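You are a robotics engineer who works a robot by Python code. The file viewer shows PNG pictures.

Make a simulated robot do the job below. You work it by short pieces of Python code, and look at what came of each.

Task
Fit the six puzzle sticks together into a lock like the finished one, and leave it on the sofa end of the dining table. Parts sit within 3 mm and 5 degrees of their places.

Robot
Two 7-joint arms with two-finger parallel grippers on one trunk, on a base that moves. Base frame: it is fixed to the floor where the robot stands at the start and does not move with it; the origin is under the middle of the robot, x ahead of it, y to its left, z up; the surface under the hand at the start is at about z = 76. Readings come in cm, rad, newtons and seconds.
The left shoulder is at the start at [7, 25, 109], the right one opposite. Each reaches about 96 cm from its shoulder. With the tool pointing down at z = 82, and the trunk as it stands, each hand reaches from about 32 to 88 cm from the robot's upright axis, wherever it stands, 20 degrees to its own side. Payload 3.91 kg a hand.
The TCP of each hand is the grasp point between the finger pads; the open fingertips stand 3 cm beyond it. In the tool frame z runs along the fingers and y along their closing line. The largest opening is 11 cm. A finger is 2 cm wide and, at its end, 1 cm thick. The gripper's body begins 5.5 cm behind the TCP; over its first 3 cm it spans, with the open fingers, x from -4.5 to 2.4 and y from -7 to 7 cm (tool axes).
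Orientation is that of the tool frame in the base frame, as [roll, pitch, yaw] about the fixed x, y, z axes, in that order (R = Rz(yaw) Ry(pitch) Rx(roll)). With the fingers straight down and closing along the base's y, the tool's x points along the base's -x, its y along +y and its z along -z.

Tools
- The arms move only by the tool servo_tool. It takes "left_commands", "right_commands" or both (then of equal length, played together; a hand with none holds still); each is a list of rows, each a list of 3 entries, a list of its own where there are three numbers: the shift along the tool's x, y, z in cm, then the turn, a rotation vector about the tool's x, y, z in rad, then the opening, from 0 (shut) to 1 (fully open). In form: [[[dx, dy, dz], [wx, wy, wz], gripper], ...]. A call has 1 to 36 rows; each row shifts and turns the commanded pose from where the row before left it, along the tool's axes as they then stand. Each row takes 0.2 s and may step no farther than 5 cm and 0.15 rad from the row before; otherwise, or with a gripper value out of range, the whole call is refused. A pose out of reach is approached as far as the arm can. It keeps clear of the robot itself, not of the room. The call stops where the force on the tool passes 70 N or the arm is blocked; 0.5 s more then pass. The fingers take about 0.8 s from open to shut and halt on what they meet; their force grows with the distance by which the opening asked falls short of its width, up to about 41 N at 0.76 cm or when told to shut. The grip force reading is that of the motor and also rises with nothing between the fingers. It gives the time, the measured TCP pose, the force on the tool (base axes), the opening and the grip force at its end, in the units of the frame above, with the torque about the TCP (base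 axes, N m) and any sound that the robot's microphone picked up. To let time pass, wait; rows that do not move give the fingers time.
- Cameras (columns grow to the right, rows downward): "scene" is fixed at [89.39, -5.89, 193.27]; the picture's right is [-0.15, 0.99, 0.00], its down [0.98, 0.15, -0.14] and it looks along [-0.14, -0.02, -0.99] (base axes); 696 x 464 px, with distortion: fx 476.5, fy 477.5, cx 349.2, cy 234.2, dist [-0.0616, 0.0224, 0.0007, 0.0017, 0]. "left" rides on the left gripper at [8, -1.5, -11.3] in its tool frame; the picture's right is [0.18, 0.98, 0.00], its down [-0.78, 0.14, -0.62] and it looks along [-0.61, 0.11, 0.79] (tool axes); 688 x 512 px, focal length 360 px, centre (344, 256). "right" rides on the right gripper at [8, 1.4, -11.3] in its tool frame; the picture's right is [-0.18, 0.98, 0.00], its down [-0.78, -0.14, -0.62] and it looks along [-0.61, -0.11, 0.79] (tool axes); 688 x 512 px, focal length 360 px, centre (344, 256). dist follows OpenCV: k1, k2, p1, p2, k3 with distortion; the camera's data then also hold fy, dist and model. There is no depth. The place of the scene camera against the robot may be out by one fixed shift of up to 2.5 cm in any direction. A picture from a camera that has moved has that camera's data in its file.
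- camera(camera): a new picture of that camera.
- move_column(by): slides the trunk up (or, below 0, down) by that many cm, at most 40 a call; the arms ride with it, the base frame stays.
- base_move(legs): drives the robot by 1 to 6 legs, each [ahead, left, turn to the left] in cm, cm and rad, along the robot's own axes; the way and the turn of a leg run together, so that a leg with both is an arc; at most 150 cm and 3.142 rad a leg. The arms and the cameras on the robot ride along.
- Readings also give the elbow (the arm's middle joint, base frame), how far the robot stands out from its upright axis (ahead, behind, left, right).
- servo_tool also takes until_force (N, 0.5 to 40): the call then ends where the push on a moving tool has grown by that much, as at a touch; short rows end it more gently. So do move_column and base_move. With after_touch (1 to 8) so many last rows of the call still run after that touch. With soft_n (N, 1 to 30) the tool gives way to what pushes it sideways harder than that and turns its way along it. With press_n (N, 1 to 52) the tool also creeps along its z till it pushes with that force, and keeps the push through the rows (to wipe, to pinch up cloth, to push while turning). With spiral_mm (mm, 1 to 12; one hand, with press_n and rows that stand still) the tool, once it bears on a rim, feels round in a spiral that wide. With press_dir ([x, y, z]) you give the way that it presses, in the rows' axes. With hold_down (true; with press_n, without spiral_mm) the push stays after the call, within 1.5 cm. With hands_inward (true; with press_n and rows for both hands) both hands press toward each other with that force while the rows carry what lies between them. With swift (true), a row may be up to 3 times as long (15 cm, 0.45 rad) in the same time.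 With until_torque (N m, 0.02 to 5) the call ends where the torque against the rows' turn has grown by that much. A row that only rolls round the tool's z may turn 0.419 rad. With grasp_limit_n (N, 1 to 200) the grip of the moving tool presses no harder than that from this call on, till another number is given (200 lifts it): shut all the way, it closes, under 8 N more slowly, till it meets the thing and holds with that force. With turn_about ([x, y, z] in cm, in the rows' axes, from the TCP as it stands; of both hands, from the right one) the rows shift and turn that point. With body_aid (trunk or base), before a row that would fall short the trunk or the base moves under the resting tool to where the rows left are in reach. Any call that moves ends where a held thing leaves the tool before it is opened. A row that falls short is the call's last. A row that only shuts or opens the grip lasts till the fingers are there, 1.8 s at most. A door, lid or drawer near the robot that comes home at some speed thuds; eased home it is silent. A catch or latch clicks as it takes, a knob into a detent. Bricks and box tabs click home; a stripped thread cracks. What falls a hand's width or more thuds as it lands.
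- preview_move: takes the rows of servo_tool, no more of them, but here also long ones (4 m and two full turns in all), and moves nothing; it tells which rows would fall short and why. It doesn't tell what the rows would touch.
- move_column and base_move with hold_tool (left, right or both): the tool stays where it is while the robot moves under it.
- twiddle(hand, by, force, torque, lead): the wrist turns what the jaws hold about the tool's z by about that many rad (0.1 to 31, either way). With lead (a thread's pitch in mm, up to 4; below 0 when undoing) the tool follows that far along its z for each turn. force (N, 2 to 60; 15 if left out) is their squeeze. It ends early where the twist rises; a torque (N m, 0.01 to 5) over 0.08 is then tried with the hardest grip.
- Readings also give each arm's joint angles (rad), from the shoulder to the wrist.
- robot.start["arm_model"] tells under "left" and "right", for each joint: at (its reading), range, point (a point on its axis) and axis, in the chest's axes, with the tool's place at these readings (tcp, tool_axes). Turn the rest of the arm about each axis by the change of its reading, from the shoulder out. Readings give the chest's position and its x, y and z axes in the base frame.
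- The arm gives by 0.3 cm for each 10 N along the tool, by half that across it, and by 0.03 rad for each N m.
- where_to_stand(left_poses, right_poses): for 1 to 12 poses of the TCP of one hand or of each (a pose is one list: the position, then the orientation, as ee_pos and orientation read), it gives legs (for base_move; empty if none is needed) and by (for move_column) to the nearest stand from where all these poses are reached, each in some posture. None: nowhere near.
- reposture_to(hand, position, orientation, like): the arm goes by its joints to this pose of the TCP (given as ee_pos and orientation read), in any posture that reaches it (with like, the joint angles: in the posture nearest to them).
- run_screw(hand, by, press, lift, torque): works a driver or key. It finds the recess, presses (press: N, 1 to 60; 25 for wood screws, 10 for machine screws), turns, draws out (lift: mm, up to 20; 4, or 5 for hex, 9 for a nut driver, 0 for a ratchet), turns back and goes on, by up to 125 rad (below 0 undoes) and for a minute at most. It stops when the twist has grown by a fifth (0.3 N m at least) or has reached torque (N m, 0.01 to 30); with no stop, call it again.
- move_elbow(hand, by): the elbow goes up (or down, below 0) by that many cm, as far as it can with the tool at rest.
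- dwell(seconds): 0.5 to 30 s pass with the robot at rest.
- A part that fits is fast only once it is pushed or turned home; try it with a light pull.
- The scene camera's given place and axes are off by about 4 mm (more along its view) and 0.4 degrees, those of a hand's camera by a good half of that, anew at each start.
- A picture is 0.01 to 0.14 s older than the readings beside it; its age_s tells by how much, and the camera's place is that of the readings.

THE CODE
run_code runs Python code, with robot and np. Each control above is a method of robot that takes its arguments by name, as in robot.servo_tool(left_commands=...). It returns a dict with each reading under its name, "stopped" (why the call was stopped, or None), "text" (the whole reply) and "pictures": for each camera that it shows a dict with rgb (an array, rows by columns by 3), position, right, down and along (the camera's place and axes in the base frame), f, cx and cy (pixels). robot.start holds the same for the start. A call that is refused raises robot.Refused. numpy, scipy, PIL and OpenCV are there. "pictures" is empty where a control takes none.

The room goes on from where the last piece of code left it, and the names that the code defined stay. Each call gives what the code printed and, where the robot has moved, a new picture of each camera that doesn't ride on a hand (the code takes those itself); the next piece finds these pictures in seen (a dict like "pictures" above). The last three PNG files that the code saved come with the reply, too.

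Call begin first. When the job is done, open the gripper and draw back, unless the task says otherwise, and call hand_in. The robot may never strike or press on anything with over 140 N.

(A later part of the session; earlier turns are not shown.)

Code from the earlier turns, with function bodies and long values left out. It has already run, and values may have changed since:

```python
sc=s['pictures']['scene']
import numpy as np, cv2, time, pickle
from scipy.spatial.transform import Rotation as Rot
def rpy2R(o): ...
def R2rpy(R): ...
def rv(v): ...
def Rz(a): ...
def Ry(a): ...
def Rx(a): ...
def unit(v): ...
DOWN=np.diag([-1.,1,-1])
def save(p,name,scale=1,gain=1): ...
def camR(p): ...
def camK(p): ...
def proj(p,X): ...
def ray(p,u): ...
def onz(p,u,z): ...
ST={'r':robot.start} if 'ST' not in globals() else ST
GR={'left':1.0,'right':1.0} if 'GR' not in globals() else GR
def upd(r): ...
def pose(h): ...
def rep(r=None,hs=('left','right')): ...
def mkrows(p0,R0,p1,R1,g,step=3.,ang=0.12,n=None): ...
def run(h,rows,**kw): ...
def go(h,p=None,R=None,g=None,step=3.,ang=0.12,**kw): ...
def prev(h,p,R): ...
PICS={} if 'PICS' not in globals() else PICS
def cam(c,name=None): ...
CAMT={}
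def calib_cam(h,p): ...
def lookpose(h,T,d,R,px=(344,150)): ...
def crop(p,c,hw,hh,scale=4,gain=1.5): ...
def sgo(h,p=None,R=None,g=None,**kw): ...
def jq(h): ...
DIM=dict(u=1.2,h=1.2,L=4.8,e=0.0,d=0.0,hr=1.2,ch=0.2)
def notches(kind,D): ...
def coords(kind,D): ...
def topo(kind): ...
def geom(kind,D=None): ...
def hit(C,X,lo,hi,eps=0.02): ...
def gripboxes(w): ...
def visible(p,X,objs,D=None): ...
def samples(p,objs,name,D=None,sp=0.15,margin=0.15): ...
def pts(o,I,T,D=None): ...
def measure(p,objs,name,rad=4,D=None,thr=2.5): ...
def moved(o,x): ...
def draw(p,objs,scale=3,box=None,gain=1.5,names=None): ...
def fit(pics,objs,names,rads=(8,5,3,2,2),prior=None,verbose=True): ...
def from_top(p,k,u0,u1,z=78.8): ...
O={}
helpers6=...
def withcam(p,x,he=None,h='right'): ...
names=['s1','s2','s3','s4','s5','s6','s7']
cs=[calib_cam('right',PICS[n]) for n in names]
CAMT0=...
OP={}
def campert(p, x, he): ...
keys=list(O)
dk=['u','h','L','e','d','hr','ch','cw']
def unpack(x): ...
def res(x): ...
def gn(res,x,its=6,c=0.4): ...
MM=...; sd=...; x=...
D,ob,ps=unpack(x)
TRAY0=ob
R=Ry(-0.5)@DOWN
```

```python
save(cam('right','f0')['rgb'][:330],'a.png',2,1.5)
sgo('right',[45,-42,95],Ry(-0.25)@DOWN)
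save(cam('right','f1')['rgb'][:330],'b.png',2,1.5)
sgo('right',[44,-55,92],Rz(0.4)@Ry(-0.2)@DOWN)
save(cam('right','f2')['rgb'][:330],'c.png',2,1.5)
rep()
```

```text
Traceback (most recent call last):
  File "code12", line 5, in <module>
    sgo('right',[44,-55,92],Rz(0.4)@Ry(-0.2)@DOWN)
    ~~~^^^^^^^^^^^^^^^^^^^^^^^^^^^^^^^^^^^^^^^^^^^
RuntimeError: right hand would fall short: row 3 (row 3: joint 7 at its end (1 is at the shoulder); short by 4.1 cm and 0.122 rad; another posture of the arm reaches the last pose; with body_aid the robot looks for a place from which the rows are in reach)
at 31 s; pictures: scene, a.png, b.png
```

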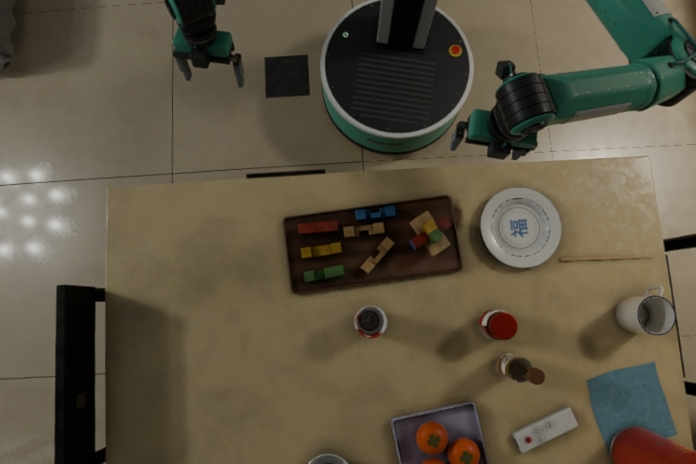

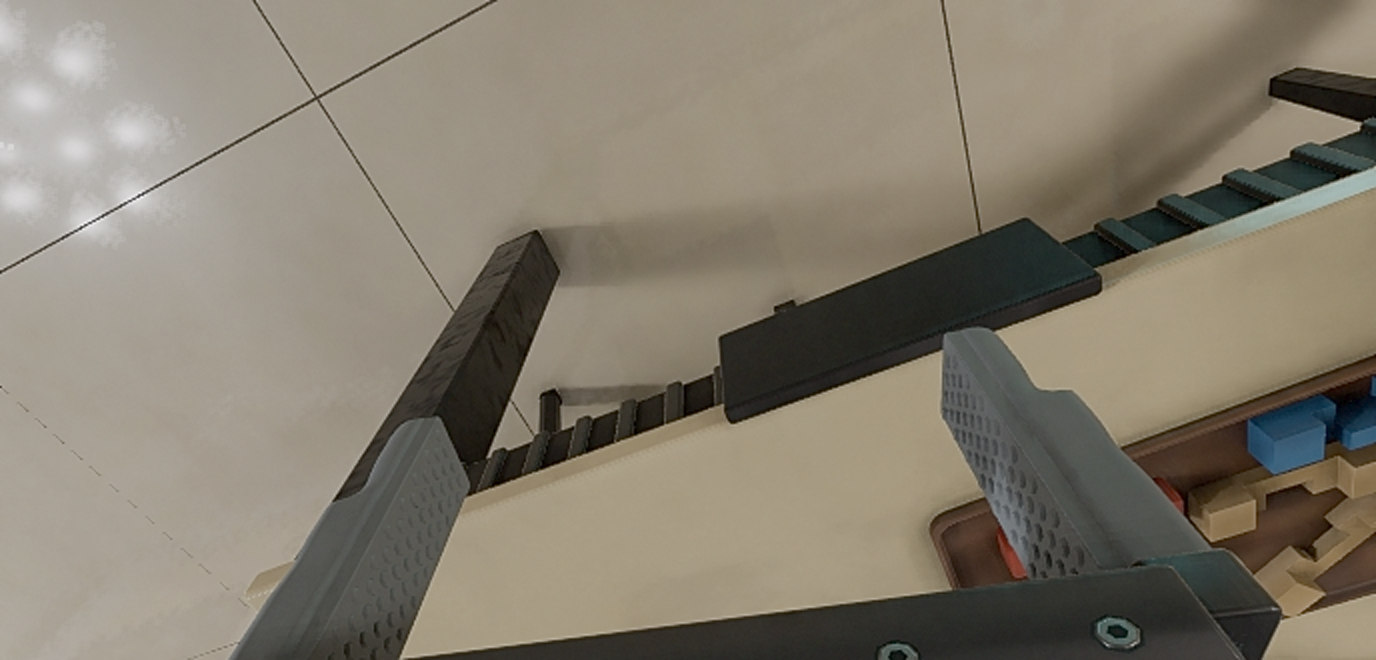

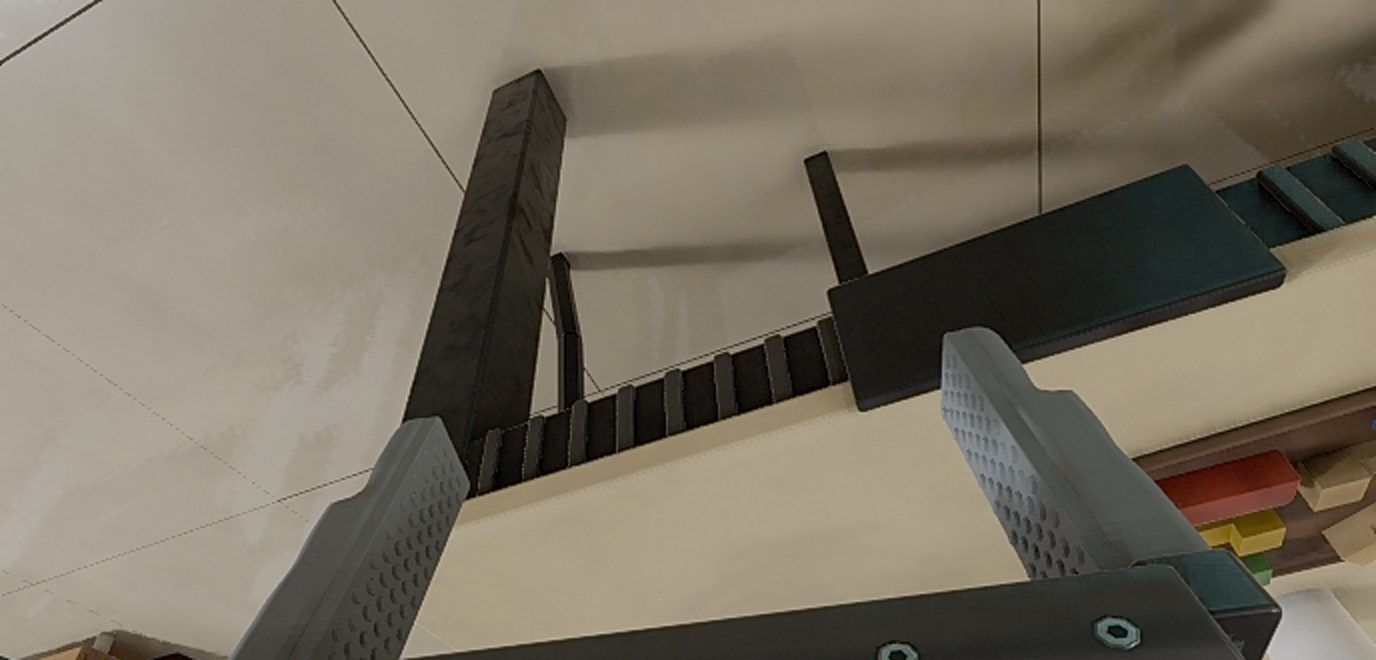

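```python
helpers7=r'''
AM=robot.start['arm_model']
def fk(h,q,jac=False):
    m=AM[h];R=np.eye(3);t=np.zeros(3);P=[];A=[]
    for i in range(7):
        a=unit(m['axis'][i]);p=np.array(m['point'][i]);P.append(R@p+t);A.append(R@a)
        Ri=rv(a*(q[i]-m['at'][i]));t=t+R@(p-Ri@p);R=R@Ri
    pos=R@np.array(m['tcp'])+t;Rt=R@np.array(m['tool_axes']).T
    if jac: return pos,Rt,np.array([np.r_[np.cross(A[i],pos-P[i]),A[i]] for i in range(7)]).T,P
    return pos,Rt
def ik(h,p,R,q0,its=80):
    rg=np.array(AM[h]['range']);q=np.array(q0,float);mid=rg.mean(1);hw=(rg[:,1]-rg[:,0])/2
    for it in range(its):
        a,b,J,P=fk(h,q,True);e=np.r_[(p-a)/30,Rot.from_matrix(R@b.T).as_rotvec()];J[:3]/=30
        Jp=J.T@np.linalg.inv(J@J.T+1e-3*np.eye(6));s=(q-mid)/hw
        dq=Jp@e+(np.eye(7)-Jp@J)@(-0.3*s**5)*(it<its-10)
        dq*=min(1,0.3/(np.abs(dq).max()+1e-9));q=np.clip(q+dq,rg[:,0],rg[:,1])
    return q,np.linalg.norm(e),np.minimum(q-rg[:,0],rg[:,1]-q).min(),P[3]
def chest():
    r=ST['r'];return np.array(r['chest position']),np.array(r['chest axes']).T
def ikw(h,p,R,q0=None):
    c,C=chest();q,e,m,el=ik(h,C.T@(np.asarray(p,float)-c),C.T@R,jq(h) if q0 is None else q0);return q,e,m,C@el+c
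def toolR(z,x):
    z=unit(z);x=np.asarray(x,float);x=unit(x-z*(x@z));return np.array([x,np.cross(z,x),z]).T
def hv(a): return np.array([np.cos(a),np.sin(a),0.])
UP=np.array([0,0,1.])
def tilted(az,el,camup=True):
    z=hv(az)*np.cos(el)-UP*np.sin(el);x=hv(az)*np.sin(el)+UP*np.cos(el);return toolR(z,x if camup else -x)
def vert(az): return toolR(-UP,hv(az))
'''
exec(helpers7);open('h7.py','w').write(helpers7)
c,C=chest()
for h in('left','right'):
    a,b=fk(h,jq(h));print(C@a+c,pose(h)[0])
qs={'left':np.array(AM['left']['at']),'right':np.array(AM['right']['at'])}
def best(h,p,R):
    out=[]
    for q7 in(-2.2,0,2.2):
        q0=qs[h].copy();q0[6]=q7
        q,e,m,el=ik(h,np.array(p,float),R,q0,50)
        if e<0.01: out.append((round(m,2),q.round(2),el.round(0)))
    return max(out,key=lambda t:t[0]) if out else None
H=115
for az in(0,0.5,1.0,1.57):
    print('B az',az,best('right',np.array([55,-12,80-H])-6*hv(az),tilted(az,0.44)))
    print('  A',best('left',[55,-12,84-H],vert(az)))
for az in np.arange(0,6.2,0.785): print('A',az,best('left',[55,-12,84-H],vert(az)),best('left',[55,25,80-H],vert(az)))
for cu in(True,False):
    print('R45',best('right',[60,12,80-H],tilted(1.65,0.785,cu)),best('right',[55,0,86-H],tilted(1.2,0.785,cu)))
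    print('L45',best('left',[55,5,80-H],tilted(-0.8,0.785,cu)))
print(onz(sc,(57,285),95),onz(sc,(95,285),95),onz(sc,(95,285),85))
```

```text
[ 56.835  16.646 106.876] [ 57.16  16.64 106.65]
[ 44.555 -41.965  94.976] [ 44.94 -41.98  94.71]
B az 0 None
  A (np.float64(0.41), array([ 1.46,  0.  , -1.75,  1.37, -1.64,  1.37,  1.38]), array([46., 23., -5.]))
B az 0.5 (np.float64(0.2), array([-0.22,  0.07, -0.1 ,  2.19, -2.66,  0.91, -0.43]), array([  0., -28., -39.]))
  A (np.float64(0.41), array([ 1.46,  0.  , -1.75,  1.37, -1.65,  1.38,  1.88]), array([46., 23., -5.]))
B az 1.0 (np.float64(0.53), array([ 0.57,  1.04, -1.13,  1.99, -1.8 ,  0.24, -0.42]), array([ 19., -59., -18.]))
  A (np.float64(0.41), array([ 1.44,  0.01, -1.73,  1.37, -1.66,  1.39,  2.38]), array([46., 23., -5.]))
B az 1.57 (np.float64(0.91), array([ 0.74,  0.9 , -1.1 ,  1.61, -0.9 ,  0.91, -1.48]), array([ 25., -55., -19.]))
  A (np.float64(0.06), array([ 1.37,  0.01, -1.64,  1.37, -1.75,  1.47,  2.94]), array([46., 24., -8.]))
A 0.0 (np.float64(0.41), array([ 1.46,  0.  , -1.75,  1.37, -1.64,  1.37,  1.38]), array([46., 23., -5.])) (np.float64(0.66), array([ 1.3 ,  0.85, -1.64,  1.8 , -1.81,  1.35,  0.98]), array([33., 54., -8.]))
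A 0.785 (np.float64(0.41), array([ 1.45,  0.01, -1.74,  1.37, -1.65,  1.38,  2.17]), array([46., 23., -5.])) (np.float64(0.65), array([ 1.28,  0.85, -1.62,  1.8 , -1.82,  1.36,  1.76]), array([33., 54., -8.]))
A 1.57 (np.float64(0.06), array([ 1.37,  0.01, -1.64,  1.37, -1.75,  1.47,  2.94]), array([46., 24., -8.])) (np.float64(0.47), array([ 1.2 ,  0.85, -1.51,  1.8 , -1.86,  1.42,  2.53]), array([ 33.,  54., -10.]))
A 2.355 (np.float64(0.4), array([ 1.47,  0.  , -1.77,  1.37, -1.62,  1.36, -2.54]), array([46., 23., -4.])) (np.float64(0.07), array([ 1.42,  0.84, -1.81,  1.8 , -1.75,  1.26, -2.93]), array([34., 54., -4.]))
A 3.14 (np.float64(0.4), array([ 1.46,  0.  , -1.76,  1.37, -1.64,  1.37, -1.76]), array([46., 23., -4.])) (np.float64(0.68), array([ 1.33,  0.85, -1.68,  1.8 , -1.79,  1.33, -2.16]), array([34., 54., -7.]))
A 3.9250000000000003 (np.float64(0.41), array([ 1.46,  0.  , -1.75,  1.37, -1.64,  1.37, -0.97]), array([46., 23., -5.])) (np.float64(0.66), array([ 1.3 ,  0.85, -1.64,  1.8 , -1.81,  1.35, -1.38]), array([33., 54., -7.]))
A 4.71 (np.float64(0.41), array([ 1.46,  0.  , -1.75,  1.37, -1.64,  1.37, -0.19]), array([46., 23., -5.])) (np.float64(0.66), array([ 1.3 ,  0.85, -1.64,  1.8 , -1.81,  1.35, -0.59]), array([33., 54., -8.]))
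A 5.495 (np.float64(0.41), array([ 1.46,  0.  , -1.75,  1.37, -1.64,  1.37,  0.6 ]), array([46., 23., -5.])) (np.float64(0.66), array([ 1.3 ,  0.85, -1.64,  1.8 , -1.81,  1.35,  0.19]), array([33., 54., -8.]))
R45 (np.float64(0.65), array([ 1.1 ,  0.24, -1.42,  1.32, -1.48,  0.86, -0.81]), array([ 42., -33., -17.])) (np.float64(0.61), array([ 1.06,  0.63, -1.37,  1.91, -2.02,  0.82,  0.04]), array([ 36., -47., -16.]))
L45 (np.float64(0.33), array([ 0.73,  0.65, -1.17,  1.97, -2.53,  0.93,  0.45]), array([ 29.,  48., -24.]))
R45 (np.float64(0.65), array([ 1.16,  0.25, -1.53,  1.32, -1.39,  0.8 ,  2.32]), array([ 43., -33., -15.])) (np.float64(0.38), array([ 1.71,  0.51, -2.19,  1.91, -2.12,  0.27, -2.54]), array([ 42., -43.,   4.]))
L45 (np.float64(0.28), array([ 1.12,  0.7 , -1.64,  1.97, -2.58,  0.75, -2.33]), array([ 35.,  49., -14.]))
[ 95.449 -67.13   95.   ] [ 94.151 -58.975  95.   ] [ 94.635 -64.377  85.   ]
at 31 s; pictures: none, as the robot has not moved
```

```python
TA=0.212;E1=hv(TA);E2=hv(TA+np.pi/2);TC=np.array([70.6,-70.4,0])
def T(d,a,z): return TC+d*E1+a*E2+z*UP
def Tc(p): p=np.asarray(p)-TC; return np.array([p@E1,p@E2,p[2]])
sgo('right',[50,-25,104],Rz(-1.2)@DOWN)
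r=upd(robot.move_column(by=6));print(r['stopped'])
r=upd(robot.base_move(legs=[[0,0,0.209],[0,-49.7,0],[18,0,0]]));print(r['text'])
print(Tc([*r['robot x, y, heading'][:2],0]))
```

```text
None
time: 40.3
left_ee_pos: [80.36, -17.51, 112.45]
left_orientation: [3.142, -0.003, -2.939]
left_ft_force: [0.0, 0.3, 0.2]
left_moment: [0.0, 0.02, 0.01]
left_grip_width: 11.0
left_gripper_force: 0.0
left_joint angles: [1.691, 0.635, -1.283, 1.719, -1.415, 1.909, -2.016]
left_elbow: [57.1, 8.98, 119.32]
right_ee_pos: [81.59, -59.9, 110.33]
right_orientation: [-3.141, 0.0, 2.136]
right_ft_force: [0.0, 1.2, 0.0]
right_moment: [0.0, 0.0, -0.01]
right_grip_width: 11.0
right_gripper_force: 0.1
right_joint angles: [2.22, 0.906, -1.962, 1.998, -1.166, 1.539, -0.927]
right_elbow: [66.59, -93.97, 130.06]
trunk travel left (down, up): [-58.2, 35.8]
robot x, y, heading: [27.27, -45.44, 0.204]
stands out: [62.6, 29.0, 55.1, 63.4]
chest position: [28.26, -45.25, 114.65]
chest axes: [[0.9797, 0.2002, -0.0046], [-0.2002, 0.9797, 0.0004], [0.0046, 0.0006, 1.0]]
[-37.108  33.519   0.   ]
at 40 s; pictures: scene
```

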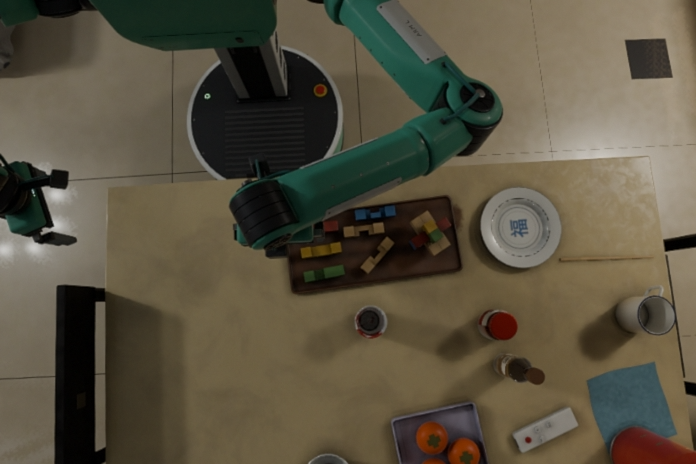

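```python
Tg=np.array([75,-8,78.])
views=[('l1',vert(3.3),26),('l2',tilted(0.3,1.15),26),('l3',vert(4.7),27),('l4',tilted(-1.0,1.0),27),('l5',vert(0.0),26),('l6',vert(1.1),26),('l7',tilted(-1.0,0.9),25)]
views=[('l1',vert(3.3),27),('l2',tilted(0.3,1.1,False),29),('l3',vert(4.7),28),('l4',tilted(-1.0,1.0,True),27),('l5',vert(0.0),27),('l6',vert(1.1),27)]
for n,R,d in views:
    P=lookpose('left',Tg,d,R);print(n,P,ikw('left',P,R)[:3])
```

```text
l1 [73.437 -8.6   91.9  ] (array([ 1.576,  0.978, -1.68 ,  1.993, -1.612,  1.474, -2.168]), np.float64(3.9164394999839493e-16), np.float64(0.5200292973543146))
l2 [ 66.302 -11.19   90.975] (array([ 1.378,  1.128, -1.611,  2.457, -2.26 ,  1.447, -1.658]), np.float64(7.277048153410237e-16), np.float64(0.05648160632918753))
l3 [ 75.386 -10.004  92.83 ] (array([ 1.607,  0.916, -1.693,  1.944, -1.585,  1.476, -0.758]), np.float64(4.3752656636410613e-16), np.float64(0.531315572879635))
l4 [71.978 -2.653 90.581] (array([ 1.042,  1.318, -1.186,  1.988, -1.403,  1.029, -0.656]), np.float64(1.1426519325154964e-15), np.float64(0.52543977670089))
l5 [76.638 -7.654 91.9  ] (array([ 1.578,  0.933, -1.68 ,  1.884, -1.599,  1.471,  0.751]), np.float64(2.1120673962479303e-16), np.float64(0.5361588863912485))
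l6 [75.435 -6.384 91.9  ] (array([ 1.621,  0.974, -1.735,  1.914, -1.587,  1.445, -3.002]), np.float64(1.444403288808275), np.float64(0.0))
at 40 s; pictures: none, as the robot has not moved
```

```python
views=[('l1',vert(3.3),27),('l2',tilted(0.0,1.25,False),28),('l3',vert(4.7),28),('l4',tilted(-1.0,1.0,True),27),('l5',vert(0.0),27),('l6',vert(1.1),27)]
sgo('left',[75,-10,98],vert(3.3))
for n,R,d in views:
    P=lookpose('left',Tg,d,R)
    sgo('left',P,R);cam('left',n);print(n,jq('left'))
ims=[draw(PICS[n],TRAY0,1,box=[0,0,688,300]) for n,_,_ in views]
save(np.vstack([np.hstack(ims[i:i+2]) for i in(0,2,4)]),'a.png')
```

```text
l1 [ 1.485  0.984 -1.567  1.997 -1.649  1.527 -2.164]
l2 [ 1.417  1.197 -1.576  2.313 -1.981  1.304 -2.18 ]
l3 [ 1.456  0.923 -1.492  1.944 -1.635  1.585 -0.766]
l4 [ 1.201  1.333 -1.36   1.998 -1.377  0.988 -0.66 ]
l5 [ 1.407  0.935 -1.457  1.885 -1.67   1.583  0.738]
l6 [ 1.365  0.977 -1.408  1.913 -1.676  1.595  1.834]
at 56 s; pictures: scene, a.png
```

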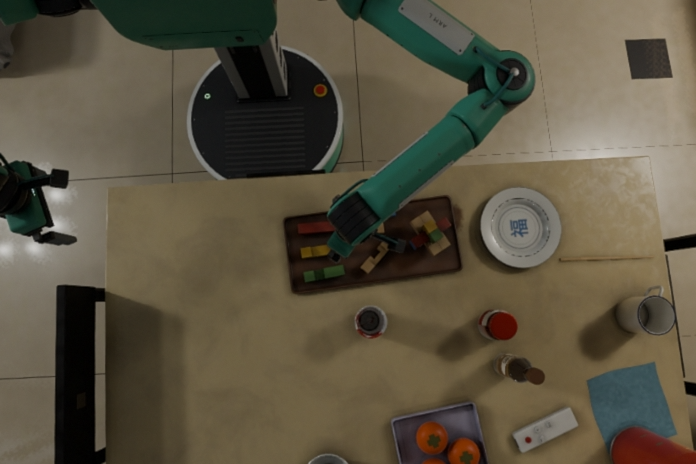

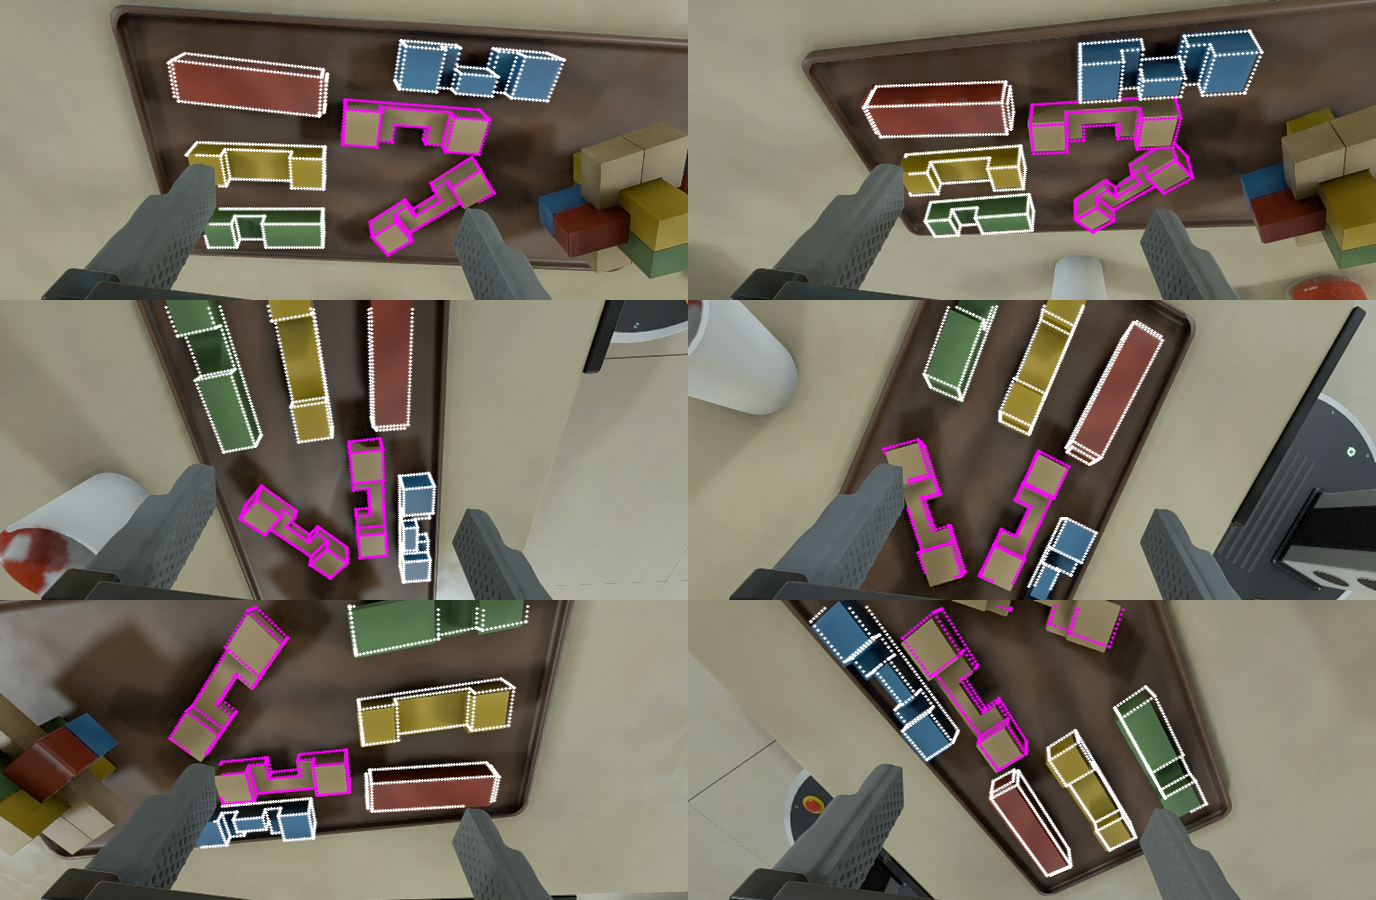

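```python
sgo('left',[72,-5,100],vert(0.0))
sgo('left',[66,10,106],vert(-1.0))
sgo('right',T(14,20,104),vert(TA+1.5))
Tg=np.array([77,-12,78.])
views2=[('r1',tilted(1.7,0.8),27),('r2',tilted(1.2,1.1),27),('r3',vert(0.3),27),('r4',vert(-1.2),27)]
for n,R,d in views2:
    P=lookpose('right',Tg,d,R);print(n,P,ikw('right',P,R)[:3])
    sgo('right',P,R);cam('right',n);print(n,jq('right'))
ims=[draw(PICS[n],TRAY0,1,box=[0,0,688,300]) for n,_,_ in views2]
save(np.vstack([np.hstack(ims[i:i+2]) for i in(0,2)]),'a.png')
```

```text
r1 [ 78.471 -20.149  89.124] (array([ 1.265,  0.291, -1.493,  1.658, -1.724,  0.823, -0.198]), np.float64(7.284967883171699e-16), np.float64(0.692353863409519))
r1 [ 1.571  0.248 -1.89   1.649 -1.459  0.489 -0.187]
r2 [ 75.709 -16.449  91.071] (array([ 1.503,  0.064, -1.68 ,  1.642, -1.936,  1.078,  0.676]), np.float64(1.4640160410091862e-15), np.float64(0.4656737149722061))
r2 [ 1.798 -0.016 -1.991  1.663 -1.745  0.771  0.819]
r3 [ 78.857 -11.854  91.742] (array([ 1.568, -0.268, -1.702,  1.032, -1.504,  1.455,  1.197]), np.float64(1.3156962419026242e-15), np.float64(0.1336567237876402))
r3 [ 1.726 -0.298 -1.932  1.051 -1.229  1.293  1.175]
r4 [ 77.277 -13.842  91.742] (array([ 1.63 , -0.211, -1.773,  1.171, -1.431,  1.393,  2.765]), np.float64(5.437274344787888e-16), np.float64(0.19038431369996778))
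r4 [ 1.854 -0.286 -2.073  1.187 -1.063  1.166  2.691]
at 73 s; pictures: scene, a.png
```

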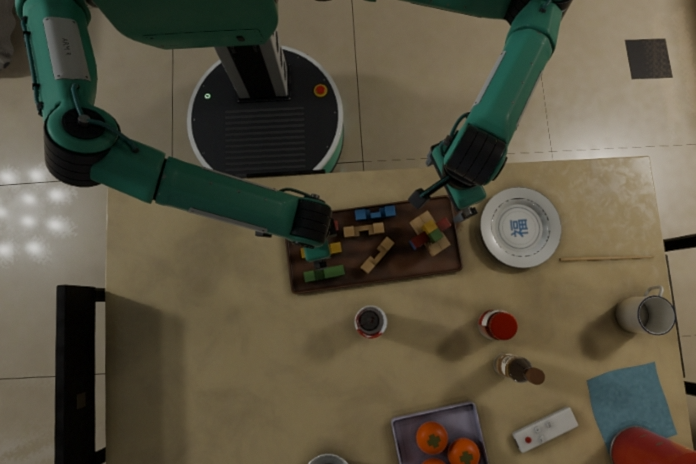

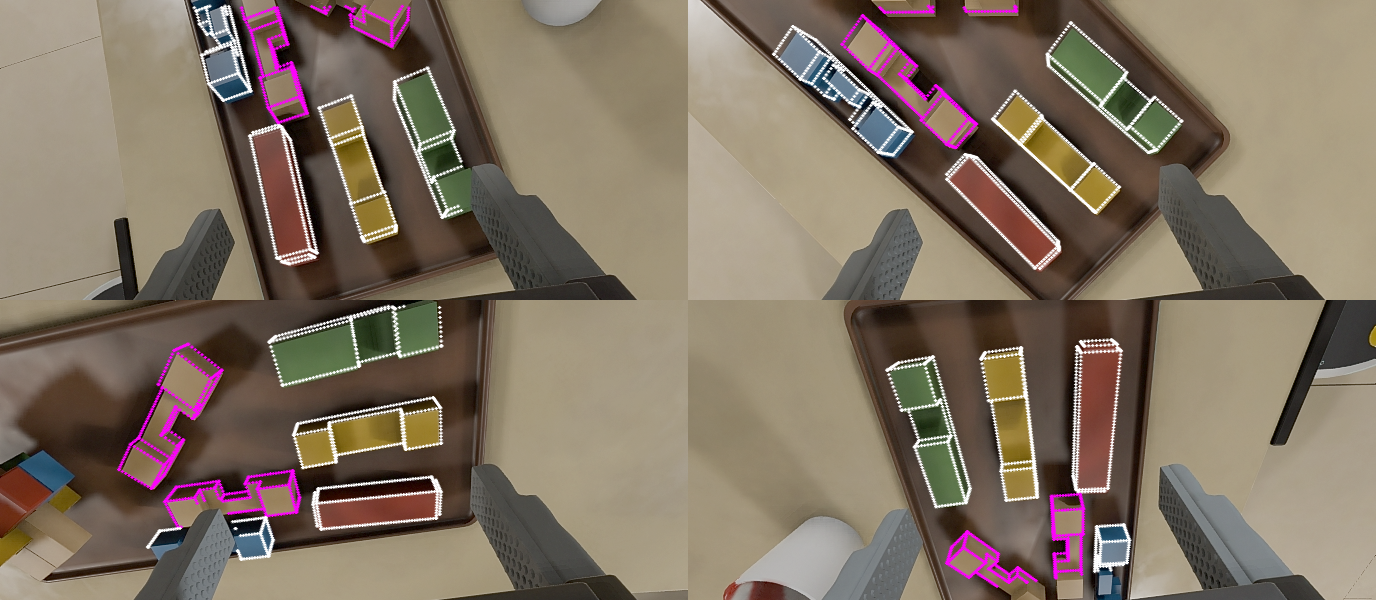

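```python
helpers8=r'''
def avgR(Rs): return Rot.from_matrix(np.array(Rs)).mean().as_matrix()
def rvec(R): return Rot.from_matrix(R).as_rotvec()
def toolest(p,h):
    c,Rc=CAMT0[h];R1=camR(p)@Rc.T;P1=p['position']-R1@c
    return (P1+p['tcp'][0])/2,avgR([R1,p['tcp'][1]])
def setcam(p,P,R,mount):
    q=dict(p);q['position']=P+R@mount[0];q['right'],q['down'],q['along']=(R@mount[1]).T;q['tcp']=(P,R);return q
'''
exec(helpers8);open('h8.py','w').write(helpers8)
names=['s1','s2','s3','s4','s5','s6','s7','r1','r2','r3','r4','l1','l2','l3','l4','l5','l6']
hand={n:'left' if n[0]=='l' else 'right' for n in names}
for h in('left','right'):
    cs=[calib_cam(h,PICS[n]) for n in names if hand[n]==h];CAMT0[h]=(np.mean([c[0] for c in cs],0),avgR([c[1] for c in cs]));print(h,CAMT0[h][0],np.std([c[0] for c in cs],0))
TE={n:toolest(PICS[n],hand[n]) for n in names}
k5=[k for k in keys]
def unpack(x):
    D=dict(DIM);D['ch'],D['cw']=x[0:2];z=x[2]
    mo={h:(CAMT0[h][0]+x[3+6*i:6+6*i],rv(x[6+6*i:9+6*i])@CAMT0[h][1]) for i,h in enumerate(('left','right'))}
    ob={k:dict(k=O[k]['k'],p=np.array([x[15+3*i],x[16+3*i],z+D['h']]),R=Rz(x[17+3*i])) for i,k in enumerate(keys)}
    ps={n:setcam(PICS[n],TE[n][0]+x[33+6*i:36+6*i],rv(x[36+6*i:39+6*i])@TE[n][1],mo[hand[n]]) for i,n in enumerate(names)}
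    return D,ob,ps,mo
def res(x):
    D,ob,ps,mo=unpack(x);r=[]
    G={k:geom(ob[k]['k'],D)[:2] for k in keys}
    for n in names:
        for k in keys:
            m=MM[n][k]
            if m is None or len(m['I'])==0: continue
            A,B=G[k];X=(A[m['I']]+(B[m['I']]-A[m['I']])*m['T'][:,None])@ob[k]['R'].T+ob[k]['p']
            r.append(((proj(ps[n],X)-m['m'])*m['n']).sum(1)*m['w']*(0.5 if k=='red' else 1))
    pr=np.r_[(x[:2]-[0.3,0.2])/0.05,x[3:15]/np.tile([.25,.25,.25,.005,.005,.005],2),(x[33:].reshape(-1,6)/[0.05,0.05,0.05,0.0015,0.0015,0.0015]).ravel()]
    return np.concatenate(r),pr
x=np.r_[0.3,0.2,76.7,np.zeros(12),np.concatenate([[*TRAY0[k]['p'][:2],R2rpy(TRAY0[k]['R'])[2]] for k in keys]),np.zeros(6*len(names))]
for rad,c in((8,3),(5,1.5),(3,0.7),(2,0.4),(2,0.4)):
    D,ob,ps,mo=unpack(x)
    MM={n:{k:measure(ps[n],ob,k,rad,D) for k in keys} for n in names}
    x,sd,r=gn(res,x,3,c)
    print(np.median(np.abs(r)),np.mean(np.abs(r)<0.5),x[:3])
print(x[3:15]*np.tile([1,1,1,1000,1000,1000],2));print(sd[:15])
print(x[33:].reshape(-1,6)*[1,1,1,1000,1000,1000])
D,ob,ps,mo=unpack(x)
for k in keys: print(k,ob[k]['p'],R2rpy(ob[k]['R']))
DIM.update(D);MOUNT=mo;TRAY=ob
save(draw(ps['r4'],{'red':ob['red']},5),'a.png');save(crop(ps['r1'],(285,195),60,85,6),'b.png')
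```

```text
left [  8.03   -1.45  -11.256] [0.06  0.067 0.07 ]
right [  8.01    1.454 -11.35 ] [0.061 0.121 0.066]
0.24843707482459249 0.7358184216757433 [ 0.079  0.12  76.532]
0.15071891583416436 0.8635506599186266 [ 0.04   0.101 76.522]
0.1334647846554461 0.9054072007439883 [ 0.035  0.108 76.516]
0.1290487367033044 0.9193094200469326 [ 0.038  0.115 76.515]
0.12760413487796965 0.9199007144534264 [ 0.038  0.116 76.515]
[ 0.097  0.047  0.063 -0.655  1.335 -1.273  0.177  0.008  0.153  2.215 -1.593  0.11 ]
[0.006 0.013 0.048 0.027 0.031 0.052 0.001 0.001 0.002 0.022 0.022 0.049 0.001 0.001 0.002]
[[-0.027 -0.07   0.009 -0.818  0.365  0.391]
 [-0.059  0.011 -0.005 -1.121  0.12   1.254]
 [ 0.014 -0.041 -0.051 -0.541 -0.566  0.245]
 [ 0.036  0.062 -0.011 -0.12  -0.757 -0.144]
 [ 0.003  0.037 -0.041  0.265 -0.085 -0.594]
 [-0.083  0.043  0.058  0.369  0.576 -0.218]
 [ 0.026 -0.039  0.011 -0.556 -0.891 -0.019]
 [-0.04   0.015 -0.011 -1.435  0.315  0.032]
 [-0.006  0.027 -0.037  0.318  0.011 -0.028]
 [ 0.005 -0.048  0.091 -1.004 -0.071 -0.296]
 [-0.035 -0.004 -0.025 -1.258  1.029  0.119]
 [ 0.032 -0.025 -0.034 -0.472 -0.812  0.119]
 [ 0.062  0.023 -0.021  0.065 -1.538  0.11 ]
 [ 0.03  -0.013  0.004 -0.596 -0.044 -1.042]
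 [ 0.006  0.004 -0.024  0.059 -0.941 -0.566]
 [ 0.009 -0.053  0.084 -0.301 -0.36   1.491]
 [ 0.026  0.07   0.002  0.52  -1.006  0.376]]
red [ 73.08  -14.853  77.69 ] [0.    0.    1.811]
yellow [ 78.444 -13.247  77.69 ] [0.   0.   1.88]
green [ 83.812 -11.634  77.69 ] [ 0.     0.    -1.226]
w1 [72.008 -3.823 77.69 ] [ 0.     0.    -1.298]
blue [67.455 -1.688 77.69 ] [0.    0.    1.842]
w2 [77.515  0.312 77.69 ] [0.    0.    2.578]
at 73 s; pictures: a.png, b.png
```

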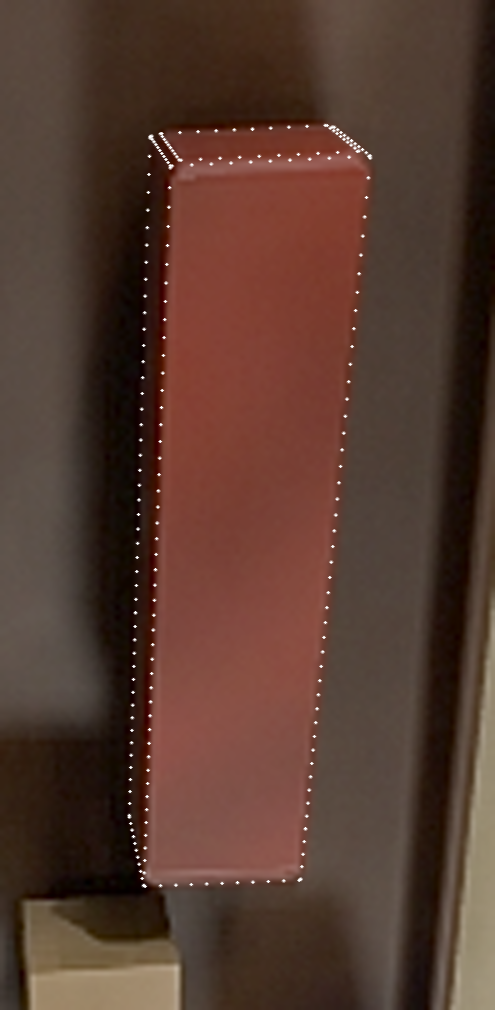

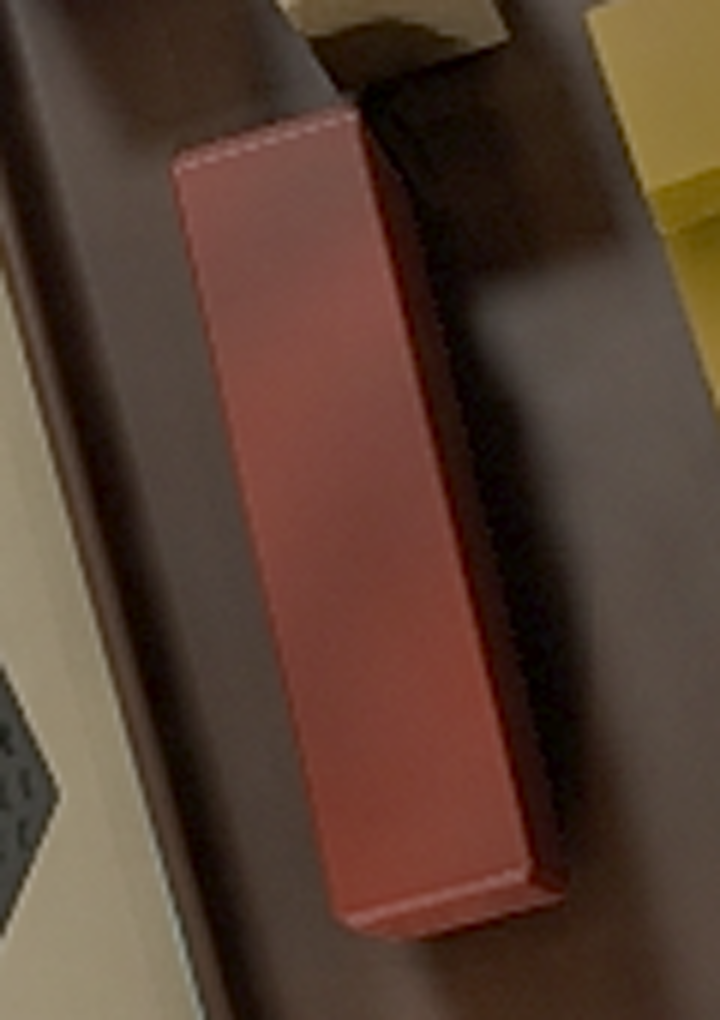

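```python
helpers9=r'''
def shot(h,name=None):
    p=cam(h);P,R=toolest(p,h);q=setcam(p,P,R,MOUNT[h]);q['h']=h
    o='left' if h=='right' else 'right'
    q['hands']=[(P,R,ST['r'][h+'_grip_width']),(*pose(o),ST['r'][o+'_grip_width'])]
    if name: PICS[name]=q;pickle.dump(q,open('p_'+name+'.pk','wb'))
    return q
def xf(o,c,x):
    R=rv(x[3:6]);return dict(k=o['k'],p=c+R@(o['p']-c)+x[:3],R=R@o['R'])
def fitgroup(pics,objs,names,rads=(6,4,2,2),prior=(1,1,1,5,5,5),verbose=True):
    objs=dict(objs);o0={n:objs[n] for n in names};c=np.mean([o0[n]['p'] for n in names],0);x=np.zeros(6)
    for rad in rads:
        M=[]
        for p in pics:
            for n in names:
                m=measure(p,objs,n,rad)
                if m is not None and len(m['I']): M.append((p,m,pts(o0[n],m['I'],m['T'])-c))
        def f(x):
            R=rv(x[3:]);return np.concatenate([((proj(p,X@R.T+c+x[:3])-m['m'])*m['n']).sum(1)*m['w'] for p,m,X in M]),x*np.array(prior)
        x,sd,r=gn(f,x,4,max(0.3,rad*0.2))
        for n in names: objs[n]=xf(o0[n],c,x)
    if verbose: print('grp n',len(r),'med %.2f'%np.median(np.abs(r)),'inl %.2f'%np.mean(np.abs(r)<0.6),'x',x*[1,1,1,1000,1000,1000],'sd',sd*[1,1,1,1000,1000,1000])
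    return objs,c,x
def rel(h,dp=(0,0,0),w=(0,0,0),about=None,n=None,step=1.0,ang=0.05,settle=1,**kw):
    p0,R0=pose(h);Rw=rv(w);about=p0 if about is None else np.asarray(about)
    p1=about+Rw@(p0-about)+dp
    rows=mkrows(p0,R0,p1,Rw@R0,GR[h],step,ang,n)+[[[0,0,0],[0,0,0],GR[h]]]*settle
    return run(h,rows,**kw)
'''
exec(helpers9);open('h9.py','w').write(helpers9)
DIM.update(ch=0.15,cw=0.17)
pickle.dump(dict(DIM=DIM,MOUNT=MOUNT,CAMT0=CAMT0,TRAY=TRAY),open('cal.pk','wb'))
sgo('right',lookpose('right',Tg,25,vert(1.0)),vert(1.0))
def truetool(h):
    p=shot(h);_,c,x=fitgroup([p],TRAY,['yellow','green','w1','w2','blue'],rads=(4,2,2),verbose=False)
    Ri=rv(x[3:]).T;P,R=p['tcp'];return c+Ri@(P-x[:3]-c),Ri@R,P
P0,R0,_=truetool('right');cum=np.zeros(3)
for d in [(0,0,0),(.1,0,0),(.05,0,0),(-.05,0,0),(-.1,0,0),(0,.05,0),(0,-.05,0),(0,0,-.1),(0,0,-1),(0,0,1.1)]:
    rel('right',np.array(d));cum+=d;P,R,Pm=truetool('right');print(cum,P-P0-cum,rvec(R@R0.T)*1000,Pm-P)
```

```text
[0. 0. 0.] [-0.034  0.034 -0.012] [-3.201  0.617 -0.87 ] [ 0.02   0.127 -0.025]
[0.1 0.  0. ] [-0.015  0.062 -0.019] [-3.011  0.202 -1.623] [-0.067  0.064 -0.03 ]
[0.15 0.   0.  ] [-0.094  0.063 -0.026] [-3.066  0.015 -1.176] [-0.063  0.061 -0.032]
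[0.1 0.  0. ] [-0.033  0.07  -0.025] [-3.521  0.757 -1.032] [-0.079  0.058 -0.034]
[0. 0. 0.] [-0.046  0.065 -0.051] [-3.318  1.129 -0.848] [-0.067  0.094 -0.088]
[0.   0.05 0.  ] [-0.037  0.009 -0.041] [-2.933  0.334 -1.303] [-0.056  0.095 -0.088]
[0. 0. 0.] [-0.021  0.061 -0.043] [-3.224  1.078 -1.289] [-0.068  0.094 -0.086]
[ 0.   0.  -0.1] [-0.029  0.067 -0.061] [-3.299  0.347 -1.368] [0.034 0.007 0.066]
[ 0.   0.  -1.1] [ 0.011  0.099 -0.149] [-3.76   2.135 -1.303] [-0.027  0.045 -0.026]
[0. 0. 0.] [-0.109  0.093 -0.048] [-1.946 -0.863 -0.918] [-0.006  0.021 -0.032]
at 82 s; pictures: scene
```

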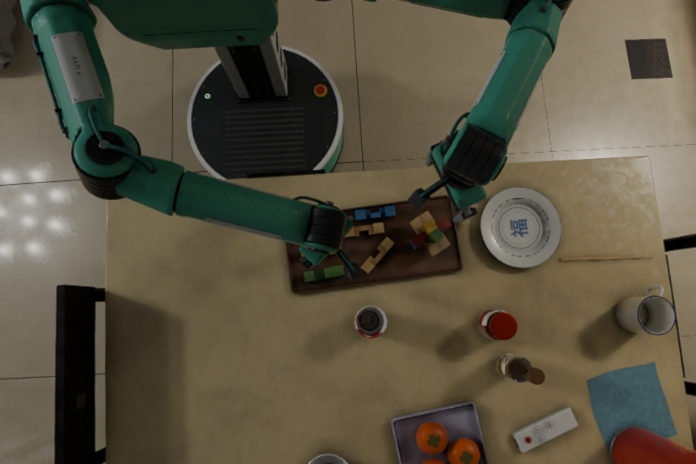

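```python
def relrows(h,dps,settle=2,**kw):
    _,R=pose(h)
    rows=[[(R.T@np.array(d,float)).tolist(),[0,0,0],GR[h]] for d in dps]+[[[0,0,0],[0,0,0],GR[h]]]*settle
    return run(h,rows,**kw)
upd(robot.dwell(seconds=1.0));P,R,Pm=truetool('right');print('dwell',cum,P-P0-cum,rvec(R@R0.T)*1000)
for d in [(0,0,0),(.03,0,0),(.03,0,0),(-.03,0,0),(-.03,0,0),(0,.03,0),(0,.03,0),(0,-.06,0),(0,0,-.03)]:
    relrows('right',[np.array(d)+[0,0,0.3],[0,0,-0.15],[0,0,-0.15]],3);cum+=d;P,R,Pm=truetool('right');print(cum,P-P0-cum,rvec(R@R0.T)*1000)
print('slow')
for d in [(0,0,-1),(0,0,-1),(0,0,1),(0,0,1),(1,0,0),(-1,0,0),(0,1,0),(0,-1,0)]:
    relrows('right',[np.array(d)/6]*6,3);cum+=d;P,R,Pm=truetool('right');print(cum,P-P0-cum,rvec(R@R0.T)*1000)
```

```text
dwell [0. 0. 0.] [-0.073  0.097 -0.103] [-3.629  1.319 -1.191]
[0. 0. 0.] [-0.108  0.017 -0.032] [-2.632  0.14  -1.161]
[0.03 0.   0.  ] [-0.088  0.064 -0.073] [-3.352  1.239 -1.326]
[0.06 0.   0.  ] [-0.06   0.121 -0.062] [-3.302  1.135 -1.336]
[0.03 0.   0.  ] [-0.059  0.066 -0.058] [-3.296  0.972 -1.114]
[0. 0. 0.] [ 0.003  0.107 -0.132] [-3.218  1.058 -1.397]
[0.   0.03 0.  ] [ 0.002  0.032 -0.082] [-3.389  1.025 -1.168]
[0.   0.06 0.  ] [-0.022  0.042 -0.134] [-2.849 -0.184 -1.197]
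[0. 0. 0.] [-0.089  0.01  -0.126] [-3.048  0.246 -1.149]
[ 0.    0.   -0.03] [-0.003  0.066 -0.01 ] [-2.956  0.379 -1.296]
slow
[ 0.    0.   -1.03] [-0.032  0.086 -0.055] [-3.5    0.946 -1.22 ]
[ 0.    0.   -2.03] [ 0.018  0.087 -0.094] [-3.396  1.539 -1.15 ]
[ 0.    0.   -1.03] [-0.025  0.046 -0.045] [-3.506  1.02  -1.377]
[ 0.    0.   -0.03] [ 0.056  0.053 -0.125] [-3.25   0.514 -1.205]
[ 1.    0.   -0.03] [ 0.009  0.158 -0.101] [-3.198  0.887 -1.364]
[ 0.    0.   -0.03] [ 0.031  0.123 -0.063] [-3.313  1.006 -1.197]
[ 0.    1.   -0.03] [-0.043  0.099 -0.092] [-3.545  1.516 -0.879]
[ 0.    0.   -0.03] [-0.047  0.099 -0.113] [-3.383  1.13  -1.273]
at 110 s; pictures: scene
```

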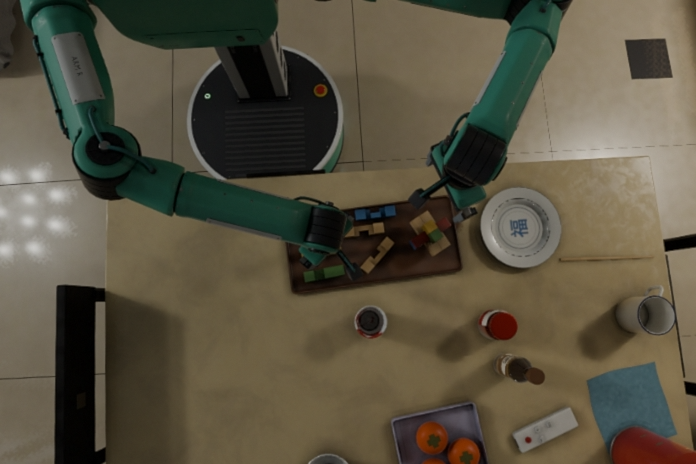

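```python
p=shot('right')
def tt(p):
    _,c,x=fitgroup([p],TRAY,['yellow','green','w1','w2','blue'],rads=(4,2,2),verbose=False)
    Ri=rv(x[3:]).T;P,R=p['tcp'];return c+Ri@(P-x[:3]-c),Ri@R
for i in range(3):
    q=setcam(p,p['tcp'][0]+np.random.randn(3)*0.06,p['tcp'][1],MOUNT['right']);print(tt(q)[0]-P0-cum)
print('rest')
for i in range(3): print(tt(shot('right'))[0]-P0-cum)
print('dwell')
for i in range(3): upd(robot.dwell(seconds=1.0));print(tt(shot('right'))[0]-P0-cum,pose('right')[0]-P0-cum,jq('right'))
print('zero rows')
for i in range(3): relrows('right',[],3);print(tt(shot('right'))[0]-P0-cum,pose('right')[0]-P0-cum,jq('right'))
print('0.2 steps')
for i in range(6): relrows('right',[[0,0,-0.2]],2);cum+=[0,0,-0.2];print(tt(shot('right'))[0]-P0-cum,pose('right')[0]-P0-cum,jq('right'))
```

```text
[-0.046  0.098 -0.115]
[-0.046  0.099 -0.114]
[-0.047  0.099 -0.114]
rest
[-0.046  0.099 -0.113]
[-0.046  0.099 -0.114]
[-0.046  0.098 -0.114]
dwell
[-0.057  0.103 -0.118] [-0.063  0.052 -0.306] [ 1.665 -0.307 -1.897  1.047 -1.312  1.309  0.513]
[-0.058  0.1   -0.116] [-0.063  0.052 -0.306] [ 1.665 -0.307 -1.897  1.047 -1.312  1.309  0.513]
[-0.055  0.101 -0.116] [-0.063  0.052 -0.306] [ 1.665 -0.307 -1.897  1.047 -1.312  1.309  0.513]
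zero rows
[-0.061  0.1   -0.117] [-0.063  0.052 -0.306] [ 1.665 -0.307 -1.897  1.047 -1.312  1.309  0.513]
[-0.054  0.097 -0.12 ] [-0.063  0.052 -0.306] [ 1.665 -0.307 -1.897  1.047 -1.312  1.309  0.513]
[-0.054  0.099 -0.12 ] [-0.063  0.052 -0.306] [ 1.665 -0.307 -1.897  1.047 -1.312  1.309  0.513]
0.2 steps
[-0.035  0.116 -0.087] [ 0.007  0.132 -0.236] [ 1.663 -0.309 -1.899  1.045 -1.312  1.307  0.513]
[-0.046  0.083 -0.073] [ 0.007  0.102 -0.126] [ 1.66  -0.309 -1.901  1.045 -1.314  1.306  0.513]
[-0.027  0.061 -0.101] [-0.043  0.142 -0.106] [ 1.656 -0.309 -1.902  1.044 -1.316  1.304  0.513]
[-0.023 -0.024 -0.066] [-0.013  0.032 -0.086] [ 1.655 -0.307 -1.904  1.047 -1.318  1.3    0.513]
[-0.1    0.044 -0.033] [-0.063  0.082 -0.096] [ 1.653 -0.309 -1.906  1.045 -1.319  1.299  0.515]
[-0.074  0.046 -0.045] [-0.133  0.022 -0.136] [ 1.649 -0.311 -1.908  1.044 -1.321  1.297  0.513]
at 120 s; pictures: scene
```

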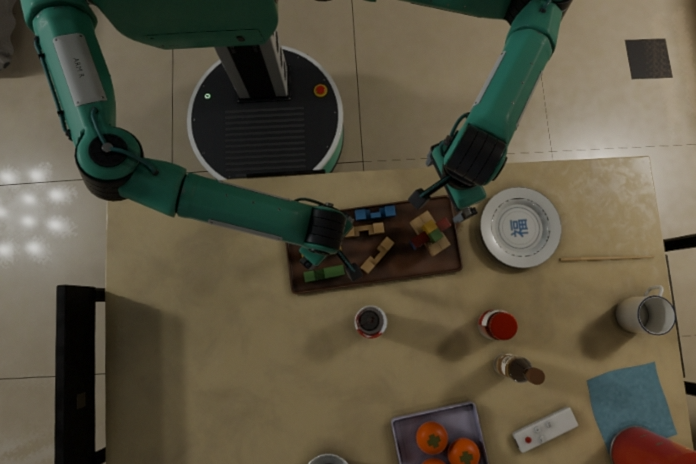

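```python
sgo('right',pose('right')[0]+[0,0,8])
sgo('right',T(18,22,92),vert(TA))
sgo('right',g=0.22)
R=tilted(TA-np.pi/2,0.25)
sgo('left',T(16,66,106),tilted(TA-np.pi/2,0.7))
sgo('left',T(16,46,104),R)
p=shot('left','hv1')
Pr,Rr=pose('right')
im=cv2.resize((255*(p['rgb'][:330]/255.)**(1/1.5)).astype(np.uint8),None,fx=2.5,fy=2.5,interpolation=cv2.INTER_CUBIC)
for X in range(-6,13,2):
    for Z in list(range(-20,3,2))+[3]:
        u=(proj(p,Pr+Rr@[X,0,Z])[0])*2.5-0.5
        cv2.circle(im,(int(u[0]),int(u[1])),2,(255,0,0) if X==0 or Z==0 else (255,255,0),-1)
save(im,'a.png');rep()
```

```text
left p [76.43, -22.06, 103.99] o [3.141, -1.32, -1.362] F [0.4, -0.8, -0.8] M [0.0, 0.01, -0.02] w 11.0 gf 0.0
right p [83.66, -45.06, 92.06] o [3.141, 0.004, 0.212] F [-0.3, 0.4, -0.5] M [0.01, 0.01, -0.04] w 2.42 gf 0.1
at 129 s; pictures: scene, a.png
```

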